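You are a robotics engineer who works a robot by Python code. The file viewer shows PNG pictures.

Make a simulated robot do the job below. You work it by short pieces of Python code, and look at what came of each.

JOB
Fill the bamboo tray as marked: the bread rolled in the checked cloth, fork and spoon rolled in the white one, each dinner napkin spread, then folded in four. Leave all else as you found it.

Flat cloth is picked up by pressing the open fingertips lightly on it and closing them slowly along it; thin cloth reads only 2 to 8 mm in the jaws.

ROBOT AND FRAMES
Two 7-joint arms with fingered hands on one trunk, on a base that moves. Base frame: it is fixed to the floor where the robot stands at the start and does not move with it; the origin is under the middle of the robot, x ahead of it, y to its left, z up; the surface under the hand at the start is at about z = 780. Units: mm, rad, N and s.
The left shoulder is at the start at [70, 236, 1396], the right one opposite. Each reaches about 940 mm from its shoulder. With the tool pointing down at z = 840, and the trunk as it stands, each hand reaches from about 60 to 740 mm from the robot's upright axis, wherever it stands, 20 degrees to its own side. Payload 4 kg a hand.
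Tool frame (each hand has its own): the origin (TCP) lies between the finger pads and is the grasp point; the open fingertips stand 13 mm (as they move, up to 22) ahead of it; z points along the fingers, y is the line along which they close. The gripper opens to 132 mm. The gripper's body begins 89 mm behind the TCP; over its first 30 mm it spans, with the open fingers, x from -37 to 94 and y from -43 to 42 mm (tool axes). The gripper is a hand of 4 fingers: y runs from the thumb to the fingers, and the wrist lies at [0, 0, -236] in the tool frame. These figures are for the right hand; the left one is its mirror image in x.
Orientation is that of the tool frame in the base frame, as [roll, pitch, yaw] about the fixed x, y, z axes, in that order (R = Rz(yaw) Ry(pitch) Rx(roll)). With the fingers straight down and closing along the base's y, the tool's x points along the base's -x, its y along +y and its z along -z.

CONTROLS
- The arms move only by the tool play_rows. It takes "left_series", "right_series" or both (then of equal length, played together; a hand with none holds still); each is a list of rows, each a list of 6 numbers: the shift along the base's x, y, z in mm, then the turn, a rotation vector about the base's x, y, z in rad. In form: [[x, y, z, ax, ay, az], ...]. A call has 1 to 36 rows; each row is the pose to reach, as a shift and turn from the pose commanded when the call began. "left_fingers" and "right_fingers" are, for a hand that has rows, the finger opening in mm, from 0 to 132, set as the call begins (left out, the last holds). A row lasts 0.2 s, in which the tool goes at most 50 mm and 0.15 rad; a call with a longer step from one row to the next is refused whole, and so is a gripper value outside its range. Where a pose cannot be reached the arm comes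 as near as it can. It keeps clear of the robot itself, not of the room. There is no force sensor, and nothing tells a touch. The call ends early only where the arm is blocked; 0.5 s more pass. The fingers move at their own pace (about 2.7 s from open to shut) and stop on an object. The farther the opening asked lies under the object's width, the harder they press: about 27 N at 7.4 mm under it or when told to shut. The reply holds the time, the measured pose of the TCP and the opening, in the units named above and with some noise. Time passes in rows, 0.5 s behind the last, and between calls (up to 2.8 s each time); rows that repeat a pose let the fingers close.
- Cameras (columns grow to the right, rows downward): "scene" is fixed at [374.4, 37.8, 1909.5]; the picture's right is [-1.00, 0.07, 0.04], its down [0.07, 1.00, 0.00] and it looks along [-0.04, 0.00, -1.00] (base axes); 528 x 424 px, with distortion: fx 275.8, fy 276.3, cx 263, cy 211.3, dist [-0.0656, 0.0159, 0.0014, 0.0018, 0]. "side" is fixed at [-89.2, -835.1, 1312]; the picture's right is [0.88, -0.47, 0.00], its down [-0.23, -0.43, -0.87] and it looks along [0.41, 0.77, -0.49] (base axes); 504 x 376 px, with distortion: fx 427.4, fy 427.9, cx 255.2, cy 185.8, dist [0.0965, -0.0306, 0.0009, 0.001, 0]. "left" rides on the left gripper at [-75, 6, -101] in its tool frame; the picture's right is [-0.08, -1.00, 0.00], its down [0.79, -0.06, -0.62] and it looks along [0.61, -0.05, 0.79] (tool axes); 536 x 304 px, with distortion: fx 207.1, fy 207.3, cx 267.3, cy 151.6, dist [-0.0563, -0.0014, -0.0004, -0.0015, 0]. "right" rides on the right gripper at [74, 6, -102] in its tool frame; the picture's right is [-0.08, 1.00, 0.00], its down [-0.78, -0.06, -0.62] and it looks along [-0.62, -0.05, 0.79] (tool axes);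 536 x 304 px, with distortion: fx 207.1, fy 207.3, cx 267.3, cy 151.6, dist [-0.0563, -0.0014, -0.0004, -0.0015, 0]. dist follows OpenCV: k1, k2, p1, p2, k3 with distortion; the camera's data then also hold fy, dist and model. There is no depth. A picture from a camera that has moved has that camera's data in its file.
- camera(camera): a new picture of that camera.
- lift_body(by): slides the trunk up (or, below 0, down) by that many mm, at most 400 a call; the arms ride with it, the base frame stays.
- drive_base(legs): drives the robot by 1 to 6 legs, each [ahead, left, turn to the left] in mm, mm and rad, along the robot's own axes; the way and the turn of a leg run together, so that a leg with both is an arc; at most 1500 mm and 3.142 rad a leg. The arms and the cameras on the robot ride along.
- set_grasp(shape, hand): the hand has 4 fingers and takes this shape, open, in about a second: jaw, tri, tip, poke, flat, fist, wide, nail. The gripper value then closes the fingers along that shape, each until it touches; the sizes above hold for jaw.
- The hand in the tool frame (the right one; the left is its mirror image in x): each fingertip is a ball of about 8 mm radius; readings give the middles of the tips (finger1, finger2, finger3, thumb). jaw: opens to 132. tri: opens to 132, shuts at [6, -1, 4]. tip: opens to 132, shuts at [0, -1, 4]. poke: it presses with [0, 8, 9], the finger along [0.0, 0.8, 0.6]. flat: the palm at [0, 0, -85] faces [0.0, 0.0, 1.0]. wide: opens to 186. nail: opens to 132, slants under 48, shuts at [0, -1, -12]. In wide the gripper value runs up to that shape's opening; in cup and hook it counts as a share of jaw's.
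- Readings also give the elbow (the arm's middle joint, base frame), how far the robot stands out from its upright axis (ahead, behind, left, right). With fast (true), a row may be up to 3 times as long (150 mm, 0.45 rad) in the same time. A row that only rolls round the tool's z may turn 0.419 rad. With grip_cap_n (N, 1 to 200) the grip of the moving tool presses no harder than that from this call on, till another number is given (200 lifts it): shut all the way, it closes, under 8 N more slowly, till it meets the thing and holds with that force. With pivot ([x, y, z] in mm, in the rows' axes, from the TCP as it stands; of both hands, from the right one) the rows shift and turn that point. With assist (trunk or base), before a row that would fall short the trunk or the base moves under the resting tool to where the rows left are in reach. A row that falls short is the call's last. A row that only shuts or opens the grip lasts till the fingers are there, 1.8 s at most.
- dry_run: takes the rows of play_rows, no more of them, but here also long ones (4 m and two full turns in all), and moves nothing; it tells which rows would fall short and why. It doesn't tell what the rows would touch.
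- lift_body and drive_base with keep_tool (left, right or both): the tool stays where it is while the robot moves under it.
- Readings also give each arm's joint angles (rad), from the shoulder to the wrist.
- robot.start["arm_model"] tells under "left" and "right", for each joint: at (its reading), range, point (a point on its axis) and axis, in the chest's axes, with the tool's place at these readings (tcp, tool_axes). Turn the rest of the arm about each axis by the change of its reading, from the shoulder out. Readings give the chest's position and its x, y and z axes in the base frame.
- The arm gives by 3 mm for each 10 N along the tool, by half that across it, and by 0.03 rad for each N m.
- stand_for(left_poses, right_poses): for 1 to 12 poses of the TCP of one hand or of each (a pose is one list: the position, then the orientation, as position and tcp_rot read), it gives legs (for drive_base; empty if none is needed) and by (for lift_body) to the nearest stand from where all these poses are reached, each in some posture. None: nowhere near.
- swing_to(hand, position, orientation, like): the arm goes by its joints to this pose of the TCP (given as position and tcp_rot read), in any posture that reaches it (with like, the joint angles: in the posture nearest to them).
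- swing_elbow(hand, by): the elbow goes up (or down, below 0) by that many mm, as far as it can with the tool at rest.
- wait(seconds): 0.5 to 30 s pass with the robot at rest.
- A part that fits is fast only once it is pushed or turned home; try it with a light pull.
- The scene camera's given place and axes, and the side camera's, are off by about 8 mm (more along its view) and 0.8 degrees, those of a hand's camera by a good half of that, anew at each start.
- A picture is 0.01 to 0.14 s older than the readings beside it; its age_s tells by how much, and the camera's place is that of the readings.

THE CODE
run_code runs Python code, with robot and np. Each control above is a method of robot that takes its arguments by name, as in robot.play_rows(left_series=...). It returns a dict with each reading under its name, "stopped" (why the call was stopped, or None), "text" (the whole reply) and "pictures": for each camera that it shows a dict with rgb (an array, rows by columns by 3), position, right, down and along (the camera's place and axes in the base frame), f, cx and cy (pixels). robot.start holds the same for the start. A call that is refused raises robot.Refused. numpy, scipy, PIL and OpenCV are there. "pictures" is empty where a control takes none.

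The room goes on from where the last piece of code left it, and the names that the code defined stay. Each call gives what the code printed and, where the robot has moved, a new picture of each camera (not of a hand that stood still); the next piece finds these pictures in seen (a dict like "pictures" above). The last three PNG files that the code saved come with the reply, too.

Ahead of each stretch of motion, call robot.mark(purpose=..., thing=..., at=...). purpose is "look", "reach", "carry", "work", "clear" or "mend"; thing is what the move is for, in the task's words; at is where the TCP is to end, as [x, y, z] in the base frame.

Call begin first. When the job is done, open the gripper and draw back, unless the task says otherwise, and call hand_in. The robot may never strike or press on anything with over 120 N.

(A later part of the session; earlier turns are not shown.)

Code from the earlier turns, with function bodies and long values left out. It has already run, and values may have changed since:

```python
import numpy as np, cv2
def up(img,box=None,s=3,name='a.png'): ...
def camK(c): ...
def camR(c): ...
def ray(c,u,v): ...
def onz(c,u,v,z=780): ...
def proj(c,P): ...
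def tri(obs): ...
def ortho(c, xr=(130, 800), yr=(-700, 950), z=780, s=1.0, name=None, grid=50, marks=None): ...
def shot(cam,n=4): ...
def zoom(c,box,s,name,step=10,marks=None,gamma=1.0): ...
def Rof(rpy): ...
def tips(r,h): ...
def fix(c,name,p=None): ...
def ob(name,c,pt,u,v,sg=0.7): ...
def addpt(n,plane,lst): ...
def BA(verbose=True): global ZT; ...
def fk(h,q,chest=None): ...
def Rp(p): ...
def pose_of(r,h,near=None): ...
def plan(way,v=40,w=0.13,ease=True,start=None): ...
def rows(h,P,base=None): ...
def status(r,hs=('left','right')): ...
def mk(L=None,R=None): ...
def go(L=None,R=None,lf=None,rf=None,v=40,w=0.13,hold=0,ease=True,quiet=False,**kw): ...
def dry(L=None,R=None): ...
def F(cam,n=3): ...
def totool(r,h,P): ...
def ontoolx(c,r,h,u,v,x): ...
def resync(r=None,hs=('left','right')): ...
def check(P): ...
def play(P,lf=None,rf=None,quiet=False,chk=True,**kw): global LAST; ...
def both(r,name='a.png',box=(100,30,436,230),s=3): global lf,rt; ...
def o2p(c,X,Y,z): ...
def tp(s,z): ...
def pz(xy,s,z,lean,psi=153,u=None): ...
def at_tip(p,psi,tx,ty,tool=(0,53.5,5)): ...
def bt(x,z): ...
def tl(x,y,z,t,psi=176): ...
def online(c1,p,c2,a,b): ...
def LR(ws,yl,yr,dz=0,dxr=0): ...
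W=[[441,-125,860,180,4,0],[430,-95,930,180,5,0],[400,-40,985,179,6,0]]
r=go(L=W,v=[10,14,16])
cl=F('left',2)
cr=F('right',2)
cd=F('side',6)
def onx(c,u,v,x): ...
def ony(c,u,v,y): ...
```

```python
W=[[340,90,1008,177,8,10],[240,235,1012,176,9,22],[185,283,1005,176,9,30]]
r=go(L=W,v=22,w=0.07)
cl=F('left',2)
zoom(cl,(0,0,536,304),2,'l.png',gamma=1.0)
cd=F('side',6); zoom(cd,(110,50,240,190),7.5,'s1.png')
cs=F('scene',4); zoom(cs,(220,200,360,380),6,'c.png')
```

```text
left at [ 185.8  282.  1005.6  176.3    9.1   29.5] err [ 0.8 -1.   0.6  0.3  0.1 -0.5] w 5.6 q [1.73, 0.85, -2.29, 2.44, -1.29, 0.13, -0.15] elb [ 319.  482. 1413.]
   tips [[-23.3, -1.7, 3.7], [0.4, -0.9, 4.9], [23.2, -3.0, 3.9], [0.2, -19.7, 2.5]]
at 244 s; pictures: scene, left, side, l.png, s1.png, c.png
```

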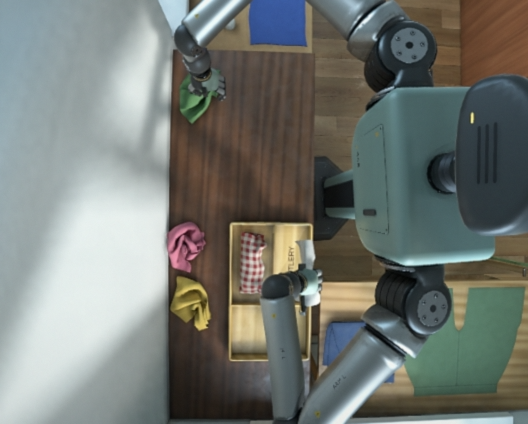

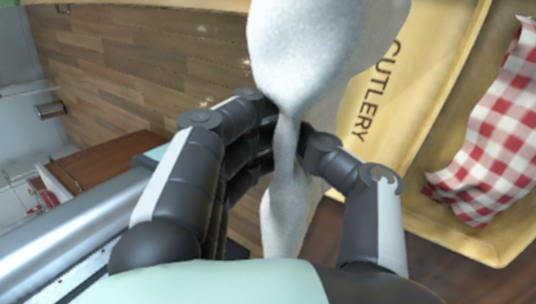

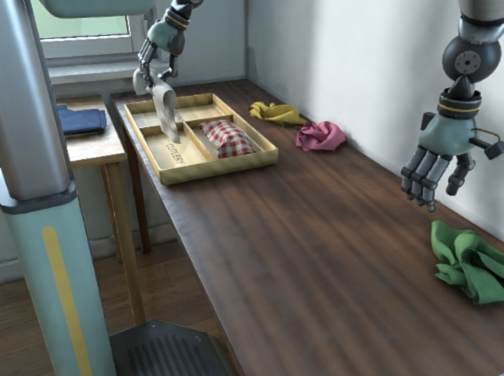

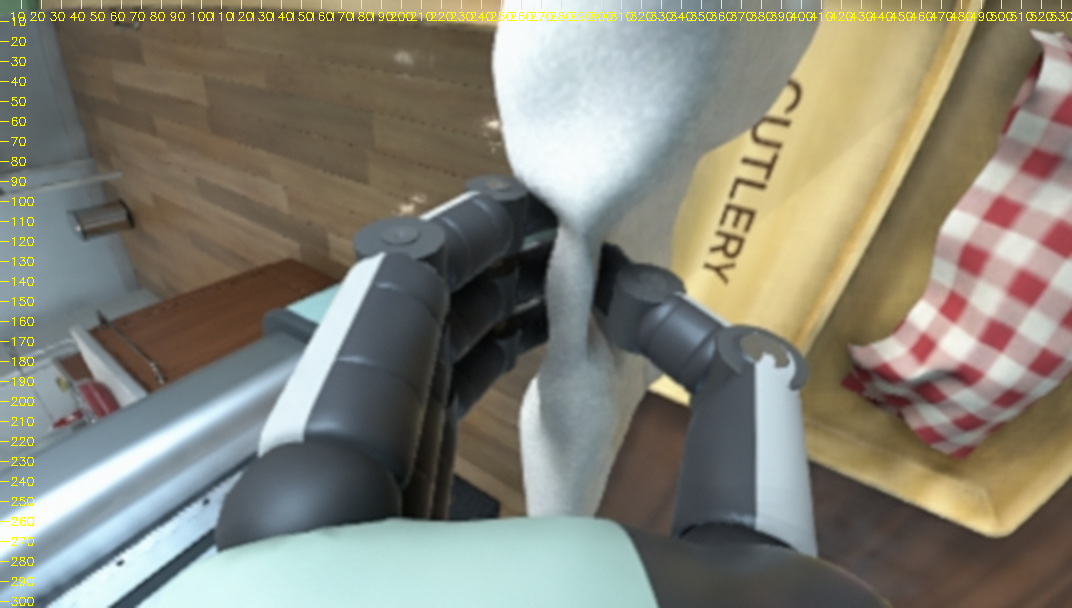

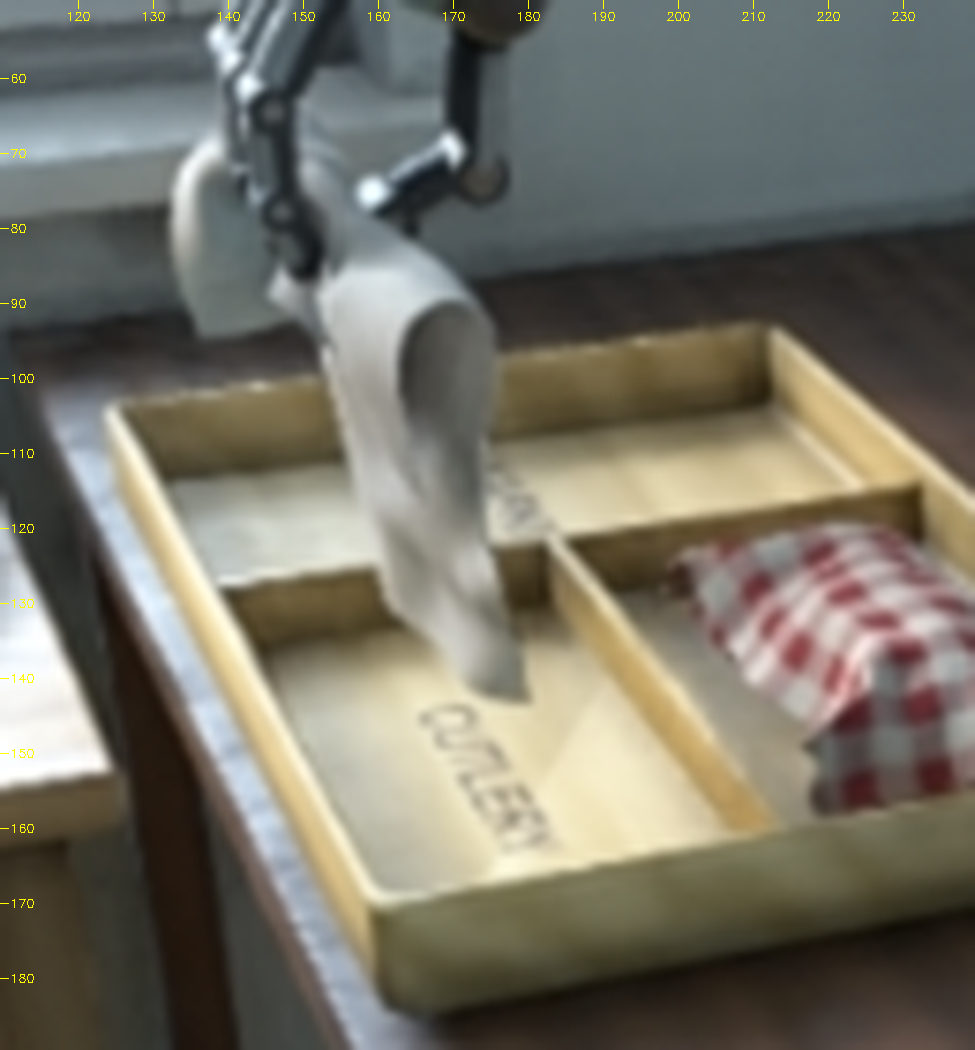

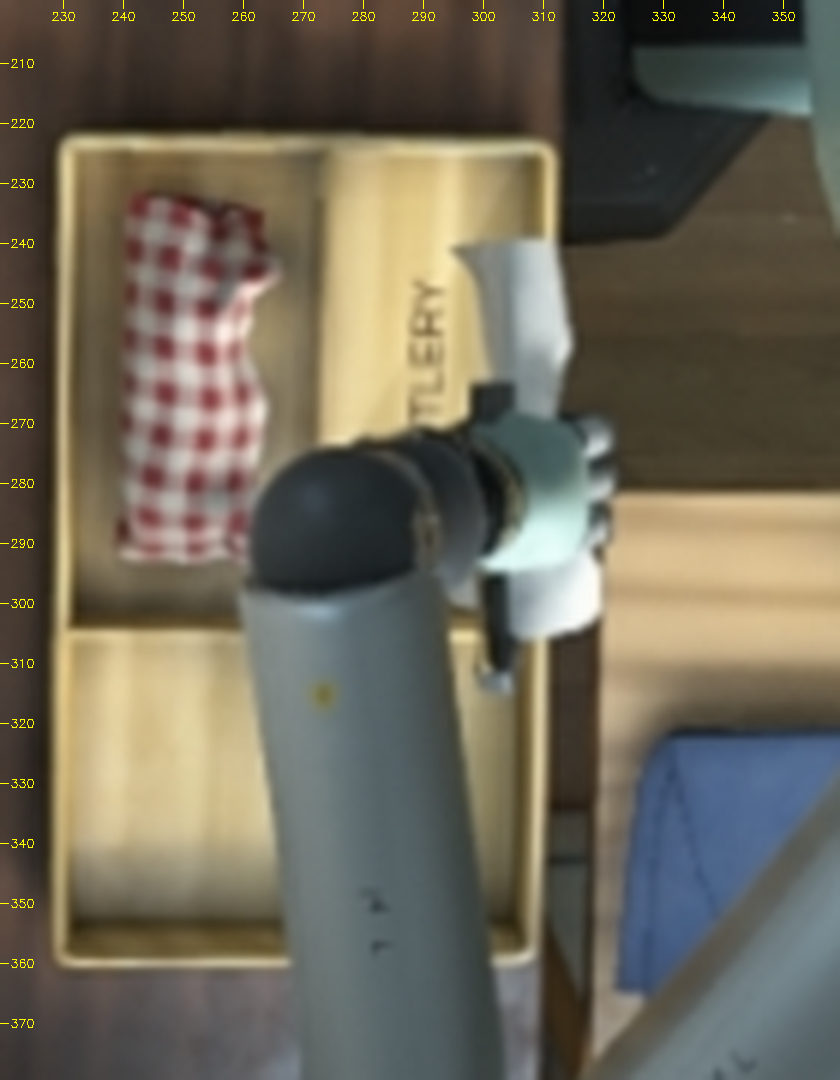

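```python
cl=F('left',6)
zoom(cl,(260,0,430,260),4,'l.png',gamma=0.8)
print('R corner',tri([(cs,294.5,240),(cd,180,143.5)]))
for u,v in [(405,20),(385,58),(347,82),(336,125),(322,190),(310,225)]:
    print((u,v),[onx(cl,u,v,x).round(0) for x in (185,195,205)])
for nm,(u,v) in dict(mid=(161,130),L=(136,94),P1R=(166,112),topR=(170,88)).items():
    print(nm,[ony(cd,u,v,y).round(0) for y in (160,230,290,390)])
```

```text
R corner (array([218.7, 171.8, 859.7]), [1.351503292032038, 1.3515032920321035])
(405, 20) [array([ 185.,  -61., 5205.]), array([ 195.,   14., 4431.]), array([ 205.,   89., 3658.])]
(385, 58) [array([  185.,   232., -1541.]), array([  195.,   252., -1040.]), array([ 205.,  272., -539.])]
(347, 82) [array([185., 281., 749.]), array([195., 292., 817.]), array([205., 302., 886.])]
(336, 125) [array([185., 210., 761.]), array([195., 234., 828.]), array([205., 258., 894.])]
(322, 190) [array([185.,  52., 741.]), array([195., 106., 811.]), array([205., 160., 881.])]
(310, 225) [array([185., -14., 787.]), array([195.,  52., 848.]), array([205., 119., 910.])]
mid [array([169., 160., 911.]), array([187., 230., 882.]), array([203., 290., 858.]), array([228., 390., 817.])]
L [array([ 122.,  160., 1009.]), array([136., 230., 987.]), array([149., 290., 968.]), array([170., 390., 937.])]
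P1R [array([187., 160., 955.]), array([206., 230., 929.]), array([223., 290., 907.]), array([250., 390., 871.])]
topR [array([ 203.,  160., 1012.]), array([224., 230., 990.]), array([241., 290., 972.]), array([270., 390., 941.])]
at 244 s; pictures: l.png
```

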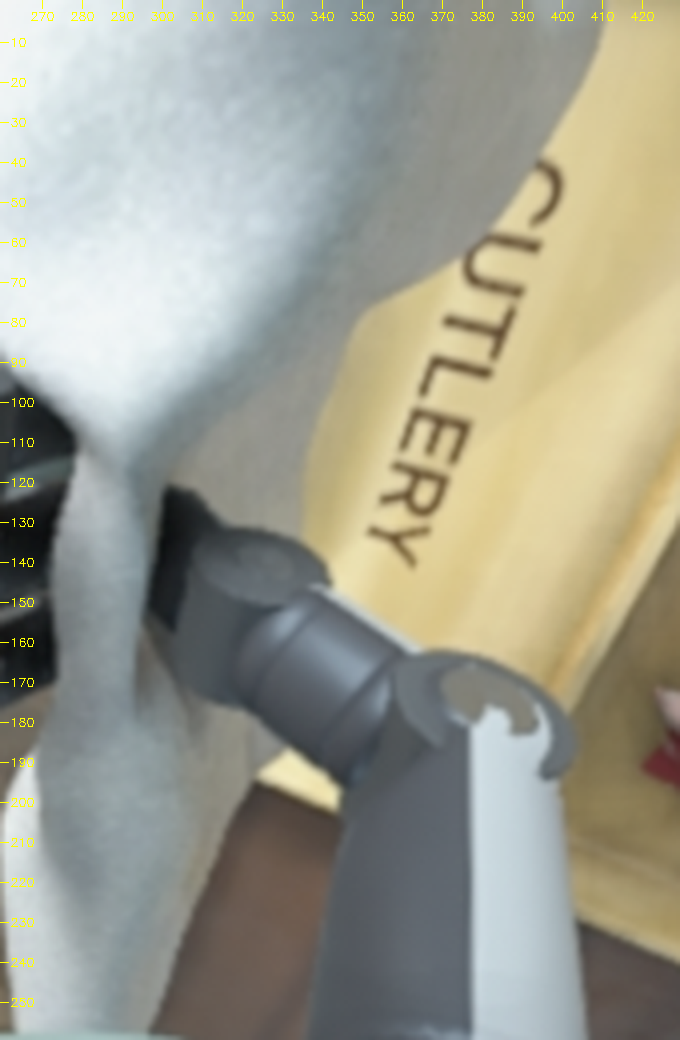

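```python
print('right end',tri([(cs,305.5,239.5),(cd,169.5,89.5)]))
print('left end',tri([(cs,313,305),(cd,138.5,68.5)]))
print([onz(cs,u,v,1000).round(0) for u,v in [(300,240),(311,239),(314.5,256),(301,258),(303,305),(318.5,303)]])
print('rim',[onz(cs,u,v,825).round(0) for u,v in [(311.3,228),(311.3,238),(309.5,312),(308.7,355),(290,223.3),(290,359.5)]], 'divider',onz(cs,250,304.3,816).round(0),onz(cs,272.8,250,816).round(0))
W=[[112,295,1000,168,9,36],[112,295,935,168,9,34],[170,291,905,168,9,28],[222,287,860,168,9,22],[205,288,812,168,7,20]]
dry(W,None)
```

```text
right end (array([ 202.5,  154.4, 1009.3]), [2.590114404682678, 2.5901144046826596])
left end (array([ 187.9,  376.5, 1009.1]), [3.5004934739757267, 3.500493473975623])
[array([ 222.,  155., 1000.]), array([ 185.,  154., 1000.]), array([ 176.,  212., 1000.]), array([ 222.,  216., 1000.]), array([ 224.,  376., 1000.]), array([ 170.,  373., 1000.])]
rim [array([145., 132., 825.]), array([147., 172., 825.]), array([170., 471., 825.]), array([182., 649., 825.]), array([229., 108., 825.]), array([260., 662., 825.])] divider [408. 425. 816.] [303. 211. 816.]
every row is in reach
left fingertips at the last pose, as now bent (base frame): [[211.0, 311.0, 808.0], [205.0, 288.0, 807.0], [202.0, 266.0, 806.0], [222.0, 285.0, 803.0]]
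at 244 s; pictures: scene, side
```

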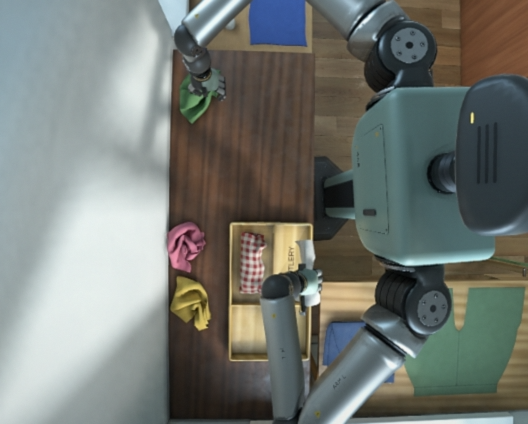

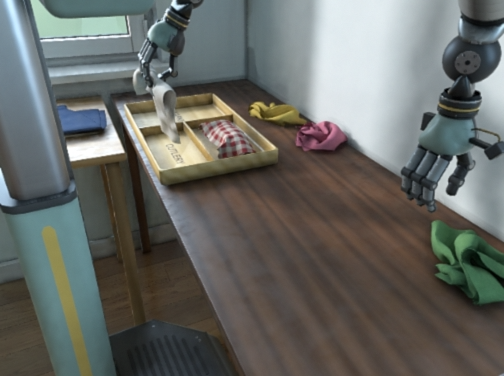

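```python
robot.mark(purpose='work',thing='cutlery roll',at=[203,295,812])
W=[[130,298,1000,171,9,35],[110,302,975,170,9,36],[118,301,945,170,9,35],[165,298,935,170,9,31],[187,296,915,170,9,28],[205,295,885,170,9,25]]
r=go(L=W,v=[16,14,12,10,8,8],w=0.07)
cl=F('left',3)
zoom(cl,(100,0,500,304),2.5,'l.png',gamma=1.0)
cd=F('side',6); zoom(cd,(110,70,240,200),7.5,'s1.png')
cs=F('scene',4); zoom(cs,(250,210,340,330),8,'c.png')
```

```text
left at [204.8 293.7 885.2 170.4   8.9  24.9] err [-0.2 -1.3  0.2  0.4 -0.1 -0.1] w 5.6 q [1.4, 0.83, -2.26, 2.15, -1.2, -0.16, -0.46] elb [ 315.  476. 1331.]
   tips [[-23.3, -1.7, 3.7], [0.4, -0.9, 4.9], [23.2, -3.0, 3.9], [0.2, -19.7, 2.5]]
at 250 s; pictures: scene, left, side, l.png, s1.png, c.png
```

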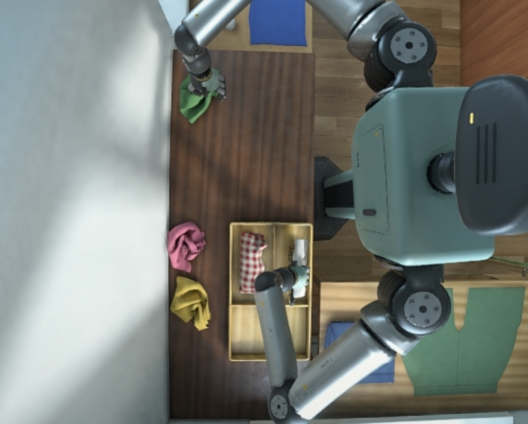

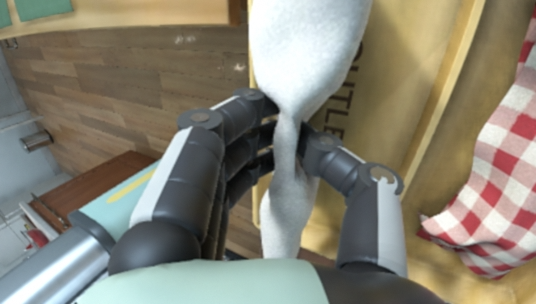

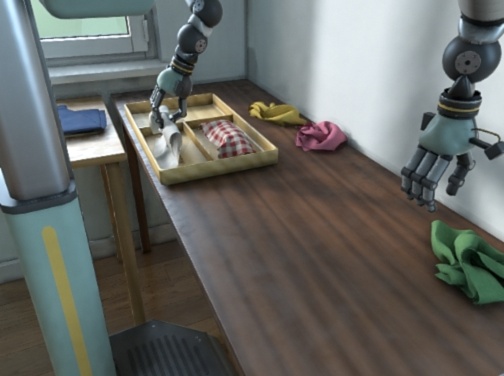

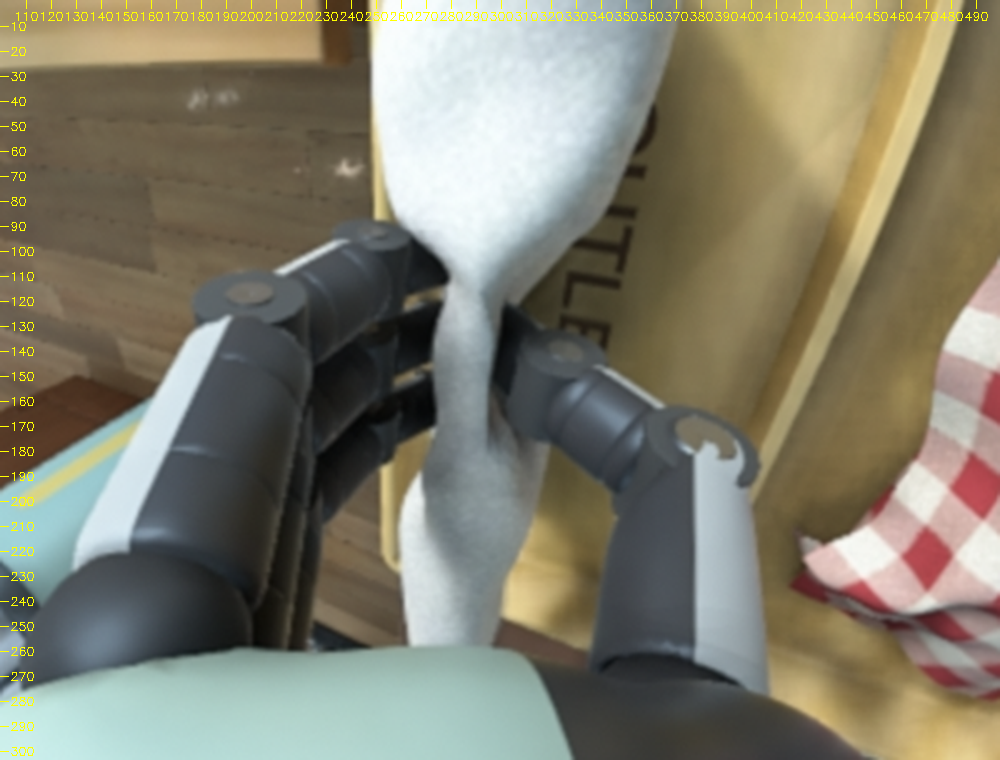

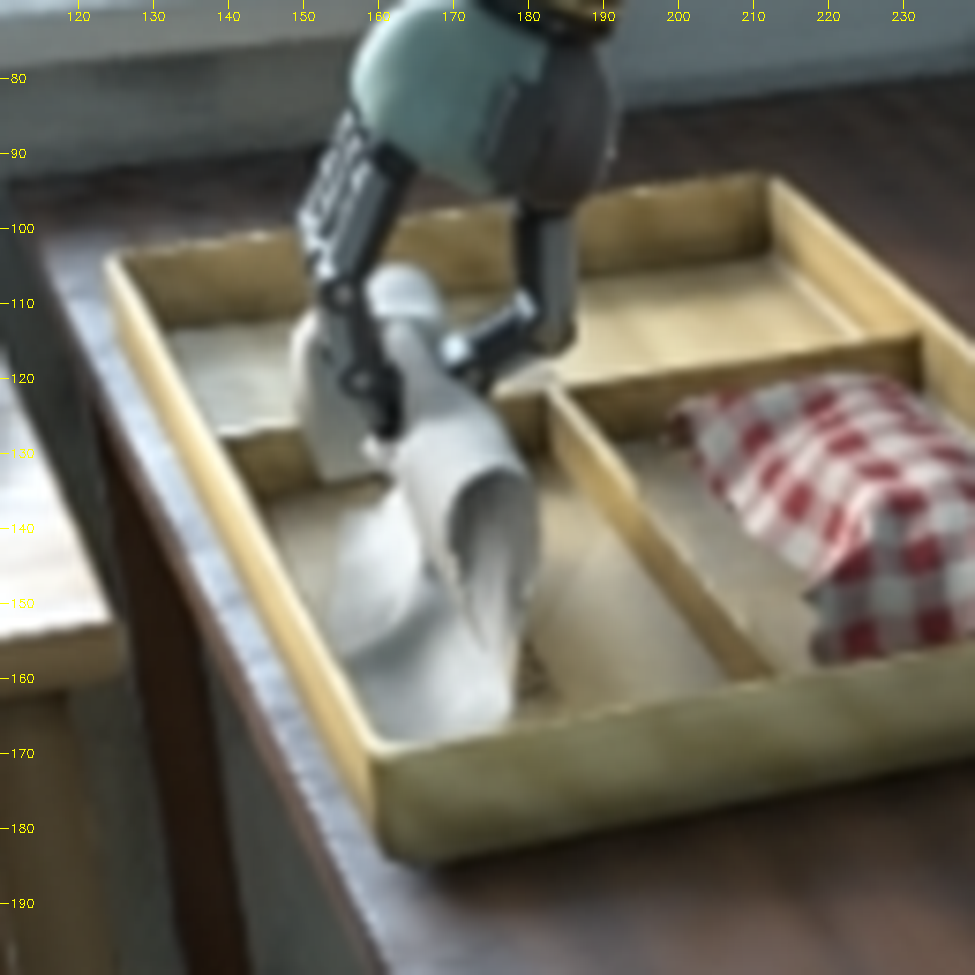

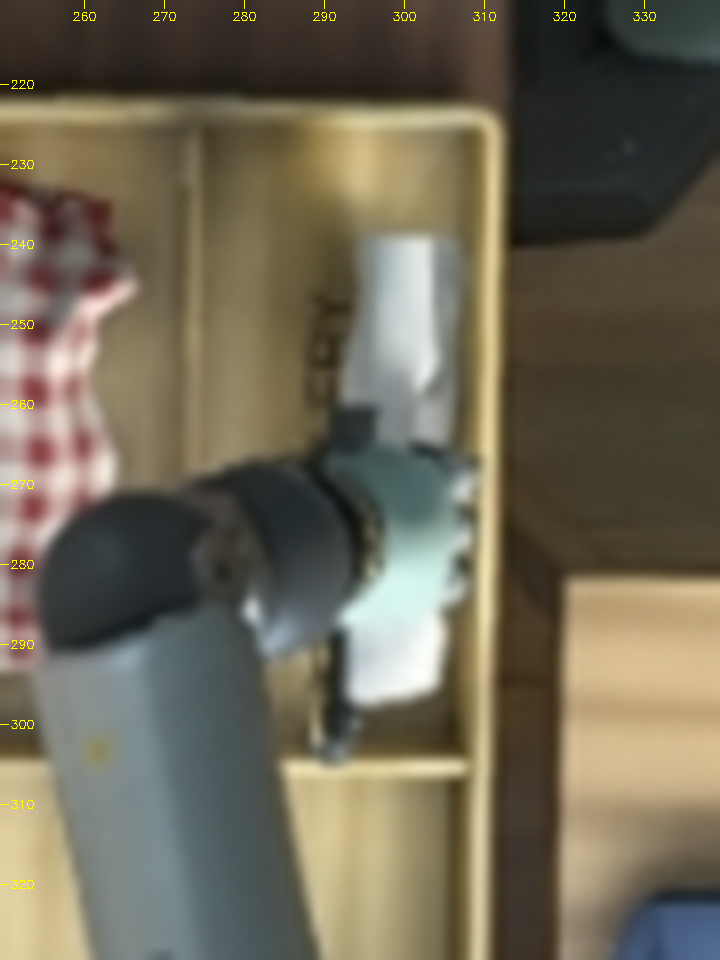

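```python
for p in [(162.5,134),(158,138),(155,143),(153.3,150),(153.5,156),(157,157),(162,154),(166,148),(177,166),(178,158)]:
    print(p,onz(cd,*p,790).round(0),onz(cd,*p,805).round(0))
print('P1 L corner',[ony(cd,153,133.5,y).round(0) for y in (370,390)],'P1 R',[ony(cd,174.5,157,y).round(0) for y in (170,185)])
print([onz(cs,u,v,790).round(0) for u,v in [(306.5,239.5),(306,264),(294,239),(292,260)]])
cd=F('side',12); zoom(cd,(135,100,200,180),13,'s1.png',gamma=1.4)
```

```text
(162.5, 134) [240. 422. 790.] [231. 386. 805.]
(158, 138) [218. 397. 790.] [209. 362. 805.]
(155, 143) [199. 364. 790.] [191. 330. 805.]
(153.3, 150) [180. 318. 790.] [173. 285. 805.]
(153.5, 156) [169. 278. 790.] [162. 246. 805.]
(157, 157) [176. 267. 790.] [169. 236. 805.]
(162, 154) [194. 280. 790.] [186. 248. 805.]
(166, 148) [217. 314. 790.] [208. 281. 805.]
(177, 166) [207. 187. 790.] [199. 158. 805.]
(178, 158) [226. 233. 790.] [217. 203. 805.]
P1 L corner [array([198., 370., 819.]), array([203., 390., 811.])] P1 R [array([198., 170., 826.]), array([203., 185., 819.])]
[array([160., 181., 790.]), array([168., 282., 790.]), array([212., 176., 790.]), array([225., 262., 790.])]
at 250 s; pictures: s1.png
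```

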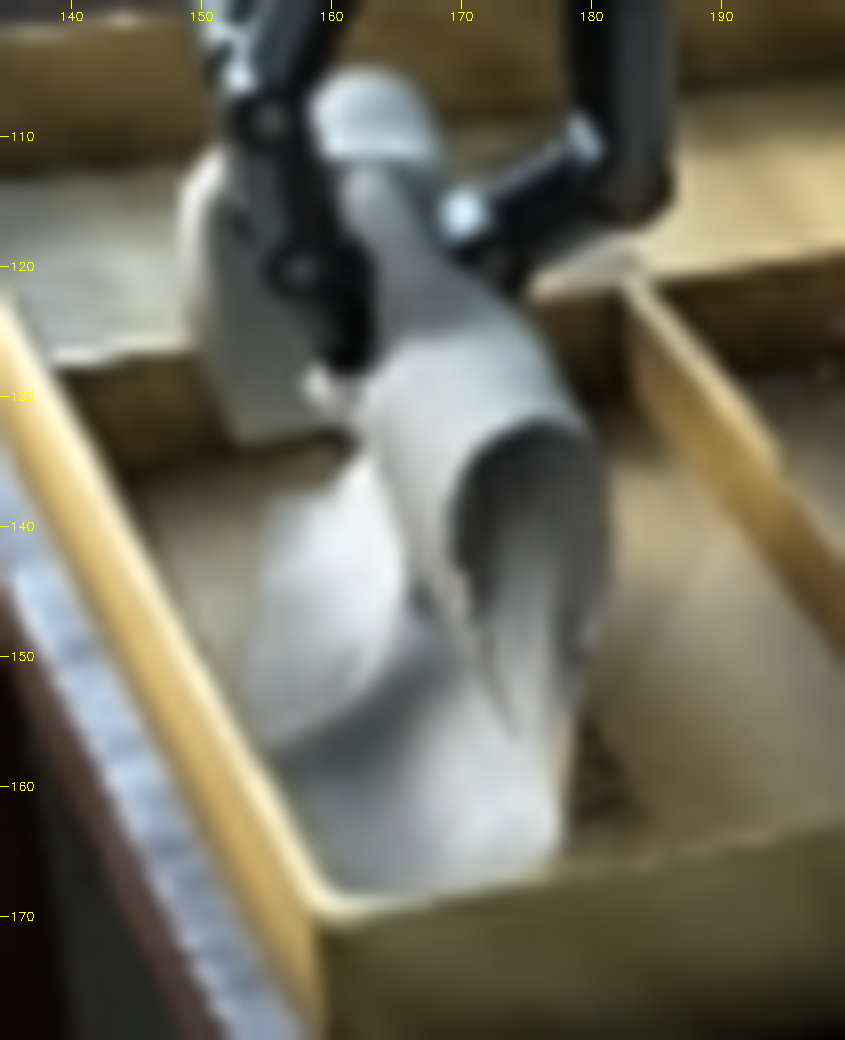

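```python
W=[[235,293,876,170,8,34],[258,291,858,170,8,39],[258,291,848,170,8,39]]
r=go(L=W,v=8,w=0.06)
cl=F('left',3)
zoom(cl,(100,0,500,304),2.5,'l.png',gamma=1.0)
cd=F('side',12); zoom(cd,(135,100,215,180),12,'s1.png',gamma=1.3)
cs=F('scene',4); zoom(cs,(250,210,340,330),8,'c.png')
```

```text
left at [257.9 291.  848.7 170.2   8.2  38.7] err [-0.1  0.   0.7  0.2  0.2 -0.3] w 5.6 q [1.31, 0.62, -2.23, 1.66, -1.25, 0.23, -0.73] elb [ 351.  415. 1302.]
   tips [[-23.3, -1.7, 3.7], [0.4, -0.9, 4.9], [23.2, -3.0, 3.9], [0.2, -19.7, 2.5]]
at 253 s; pictures: scene, left, side, l.png, s1.png, c.png
```

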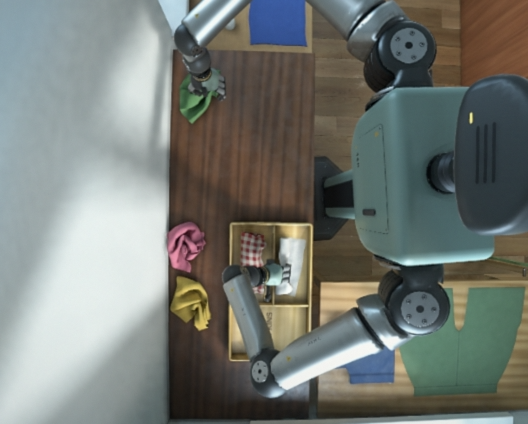

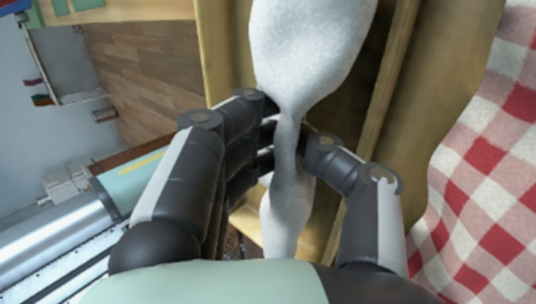

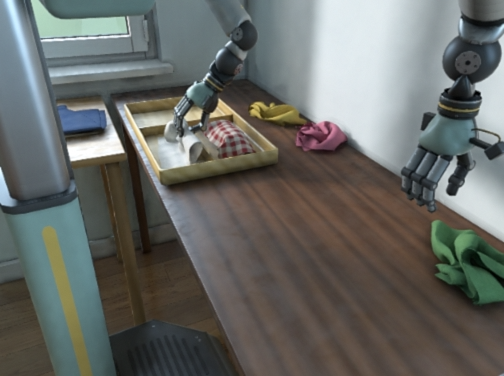

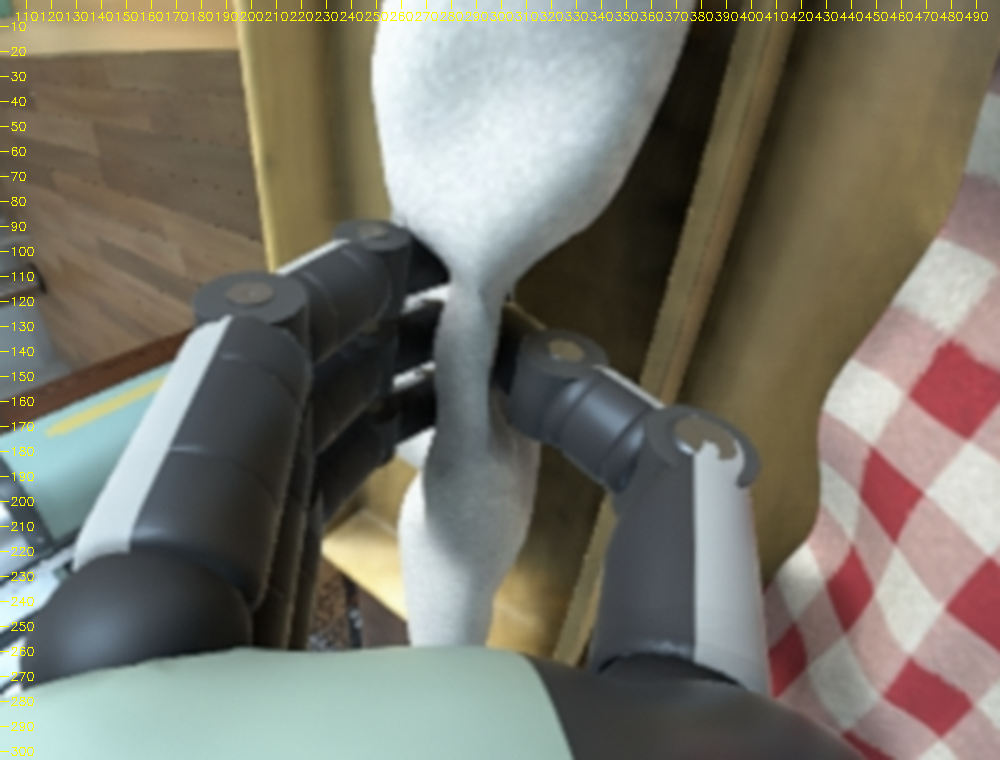

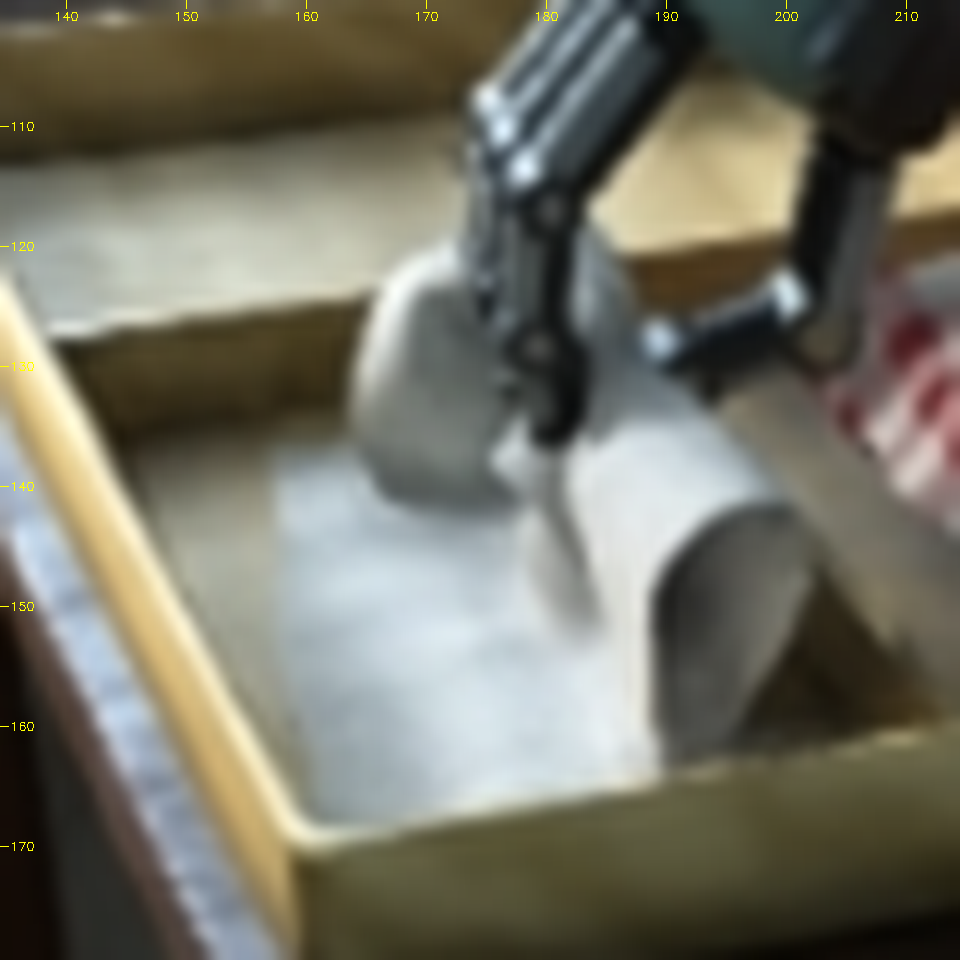

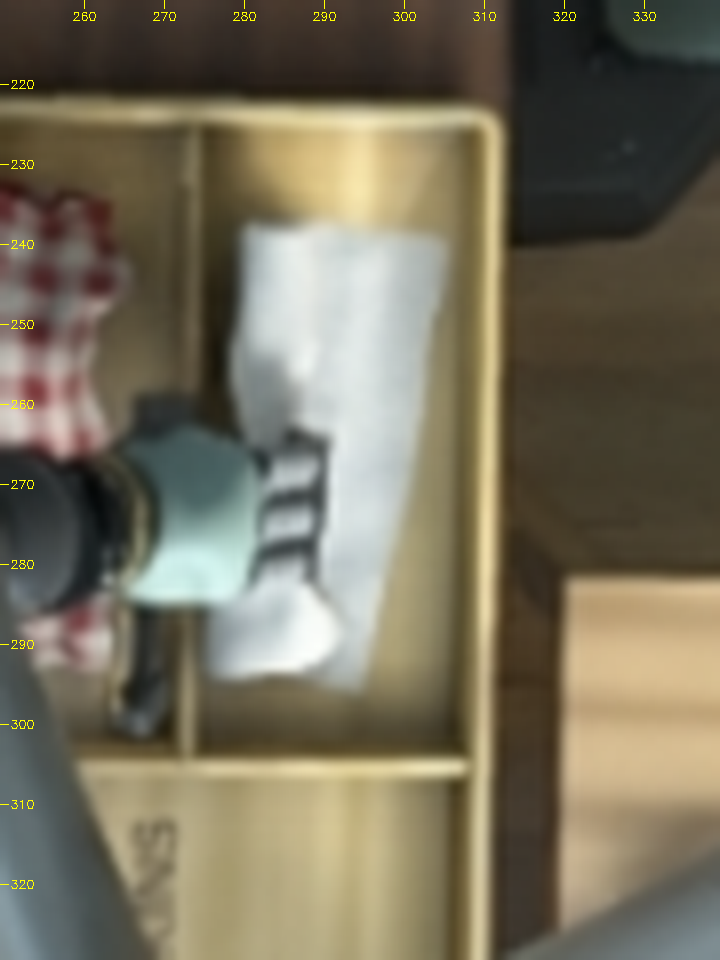

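```python
print('tail edge',[onz(cs,u,v,789).round(0) for u,v in [(305.3,239),(300.5,270),(294.8,295.5)]],onz(cd,157.5,137,789).round(0))
print('P1 left',[onz(cd,u,v,791).round(0) for u,v in [(166,140),(170,142),(176,142)]])
print('bundle top',[onz(cs,u,v,850).round(0) for u,v in [(275.5,293),(292,289),(280,238),(290,238)]])
print('P1 right',[ony(cd,189,163,y).round(0) for y in (165,180)],[ony(cd,196.5,162,y).round(0) for y in (165,180)])
```

```text
tail edge [array([165., 179., 789.]), array([192., 306., 789.]), array([221., 411., 789.])] [220. 408. 789.]
P1 left [array([235., 369., 791.]), array([241., 349., 791.]), array([257., 340., 791.])]
bundle top [array([305., 375., 850.]), array([239., 364., 850.]), array([275., 161., 850.]), array([236., 164., 850.])]
P1 right [array([235., 165., 802.]), array([240., 180., 795.])] [array([256., 165., 800.]), array([261., 180., 793.])]
at 253 s; pictures: none, as the robot has not moved
```

```python
robot.mark(purpose='carry',thing='cutlery roll',at=[216,294,811])
W=[[240,292,839,170,7,32],[222,293,824,170,5,25],[216,294,811,170,3,21]]
r=go(L=W,v=7,w=0.06)
print(tips(r,'left'))
cl=F('left',3)
zoom(cl,(100,0,500,304),2.5,'l.png',gamma=1.0)
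cd=F('side',12); zoom(cd,(135,100,215,180),12,'s1.png',gamma=1.3)
cs=F('scene',4); zoom(cs,(250,210,340,330),8,'c.png')
```

```text
left at [216.4 294.6 811.1 170.2   3.1  20.7] err [ 0.4  0.6  0.1  0.2  0.1 -0.3] w 5.6 q [1.16, 0.9, -2.15, 1.96, -1.04, -0.28, -0.73] elb [ 281.  491. 1284.]
   tips [[-23.3, -1.7, 3.7], [0.4, -0.9, 4.9], [23.2, -3.0, 3.9], [0.2, -19.7, 2.5]]
[[220.6 317.5 806.8]
 [215.4 294.3 806.2]
 [213.9 271.5 806.6]
 [233.6 291.4 801.7]]
at 255 s; pictures: scene, left, side, l.png, s1.png, c.png
```

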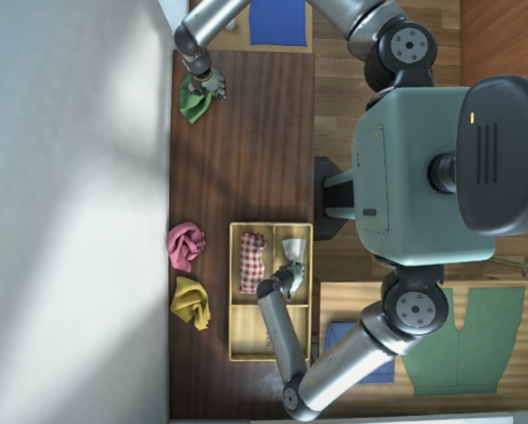

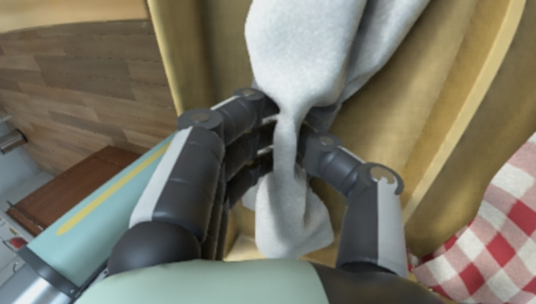

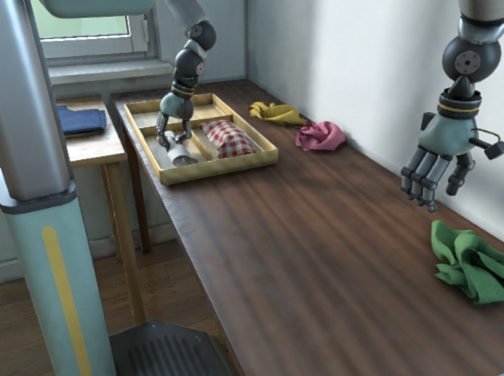

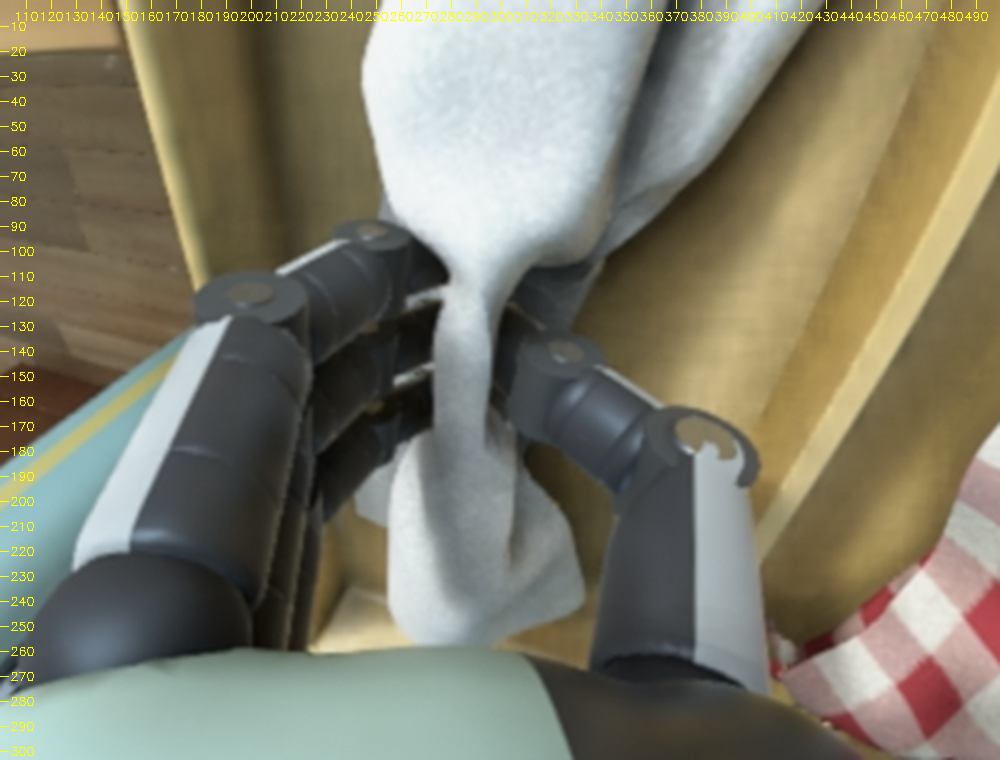

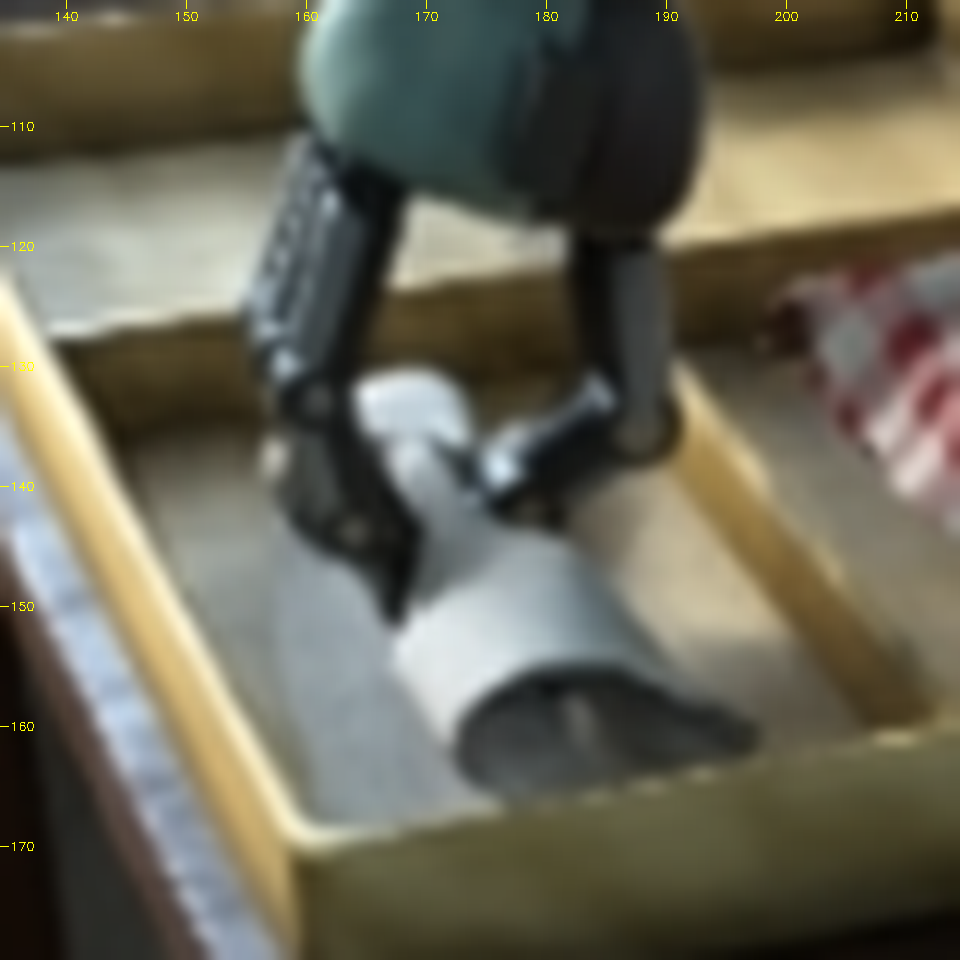

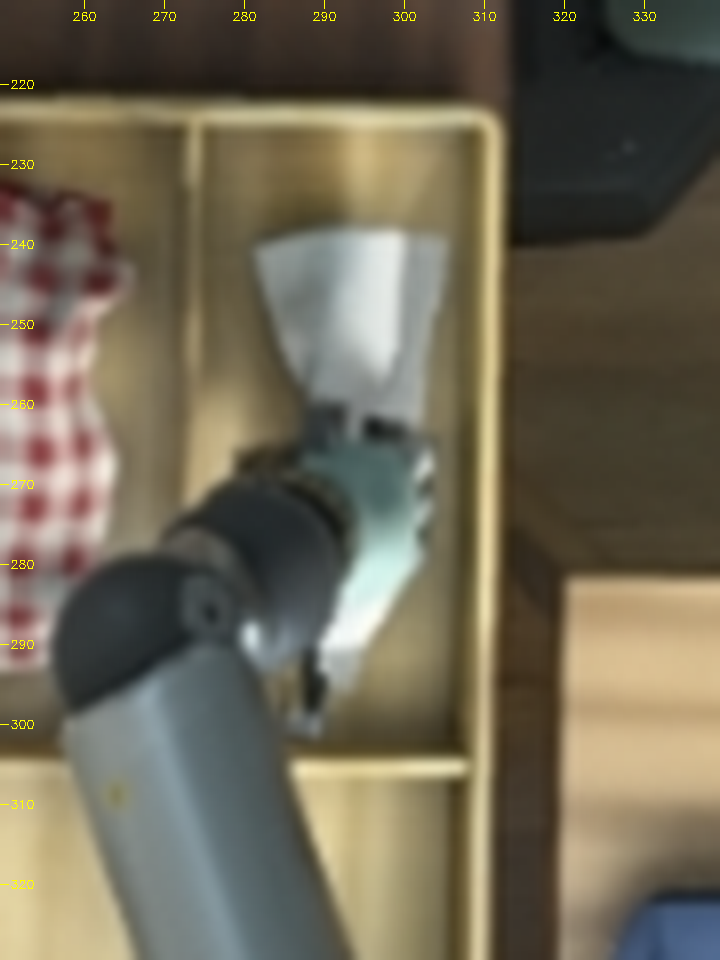

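```python
robot.mark(purpose='clear',thing='cutlery roll',at=[260,294,930])
r=go(L=[[217,294,809,170,2,16]],v=4,quiet=True)
r=go(L=[[219,294,809.5,170,2,16]],lf=46,v=1,ease=False,hold=3,quiet=True)
r=go(L=[[227,294,840,170,1,14],[250,290,880,172,0,8],[330,200,940,176,0,0]],v=[10,20,40])
cl=F('left',3)
zoom(cl,(0,0,536,304),2,'l.png',gamma=1.0)
cd=F('side',12); zoom(cd,(135,100,215,180),12,'s1.png',gamma=1.3)
cs=F('scene',4); zoom(cs,(230,210,320,330),8,'c.png')
```

```text
left at [329.6 200.4 941.5 176.3   0.4  -0.4] err [-0.4  0.4  1.5  0.3  0.4 -0.4] w 46.1 q [1.43, 0.81, -1.97, 2.29, -1.25, -0.41, -0.19] elb [ 327.  465. 1346.]
   tips [[-22.9, 30.7, 5.9], [0.7, 31.2, 5.3], [23.3, 31.0, 5.7], [-0.3, -33.5, 3.0]]
at 261 s; pictures: scene, left, side, l.png, s1.png, c.png
```

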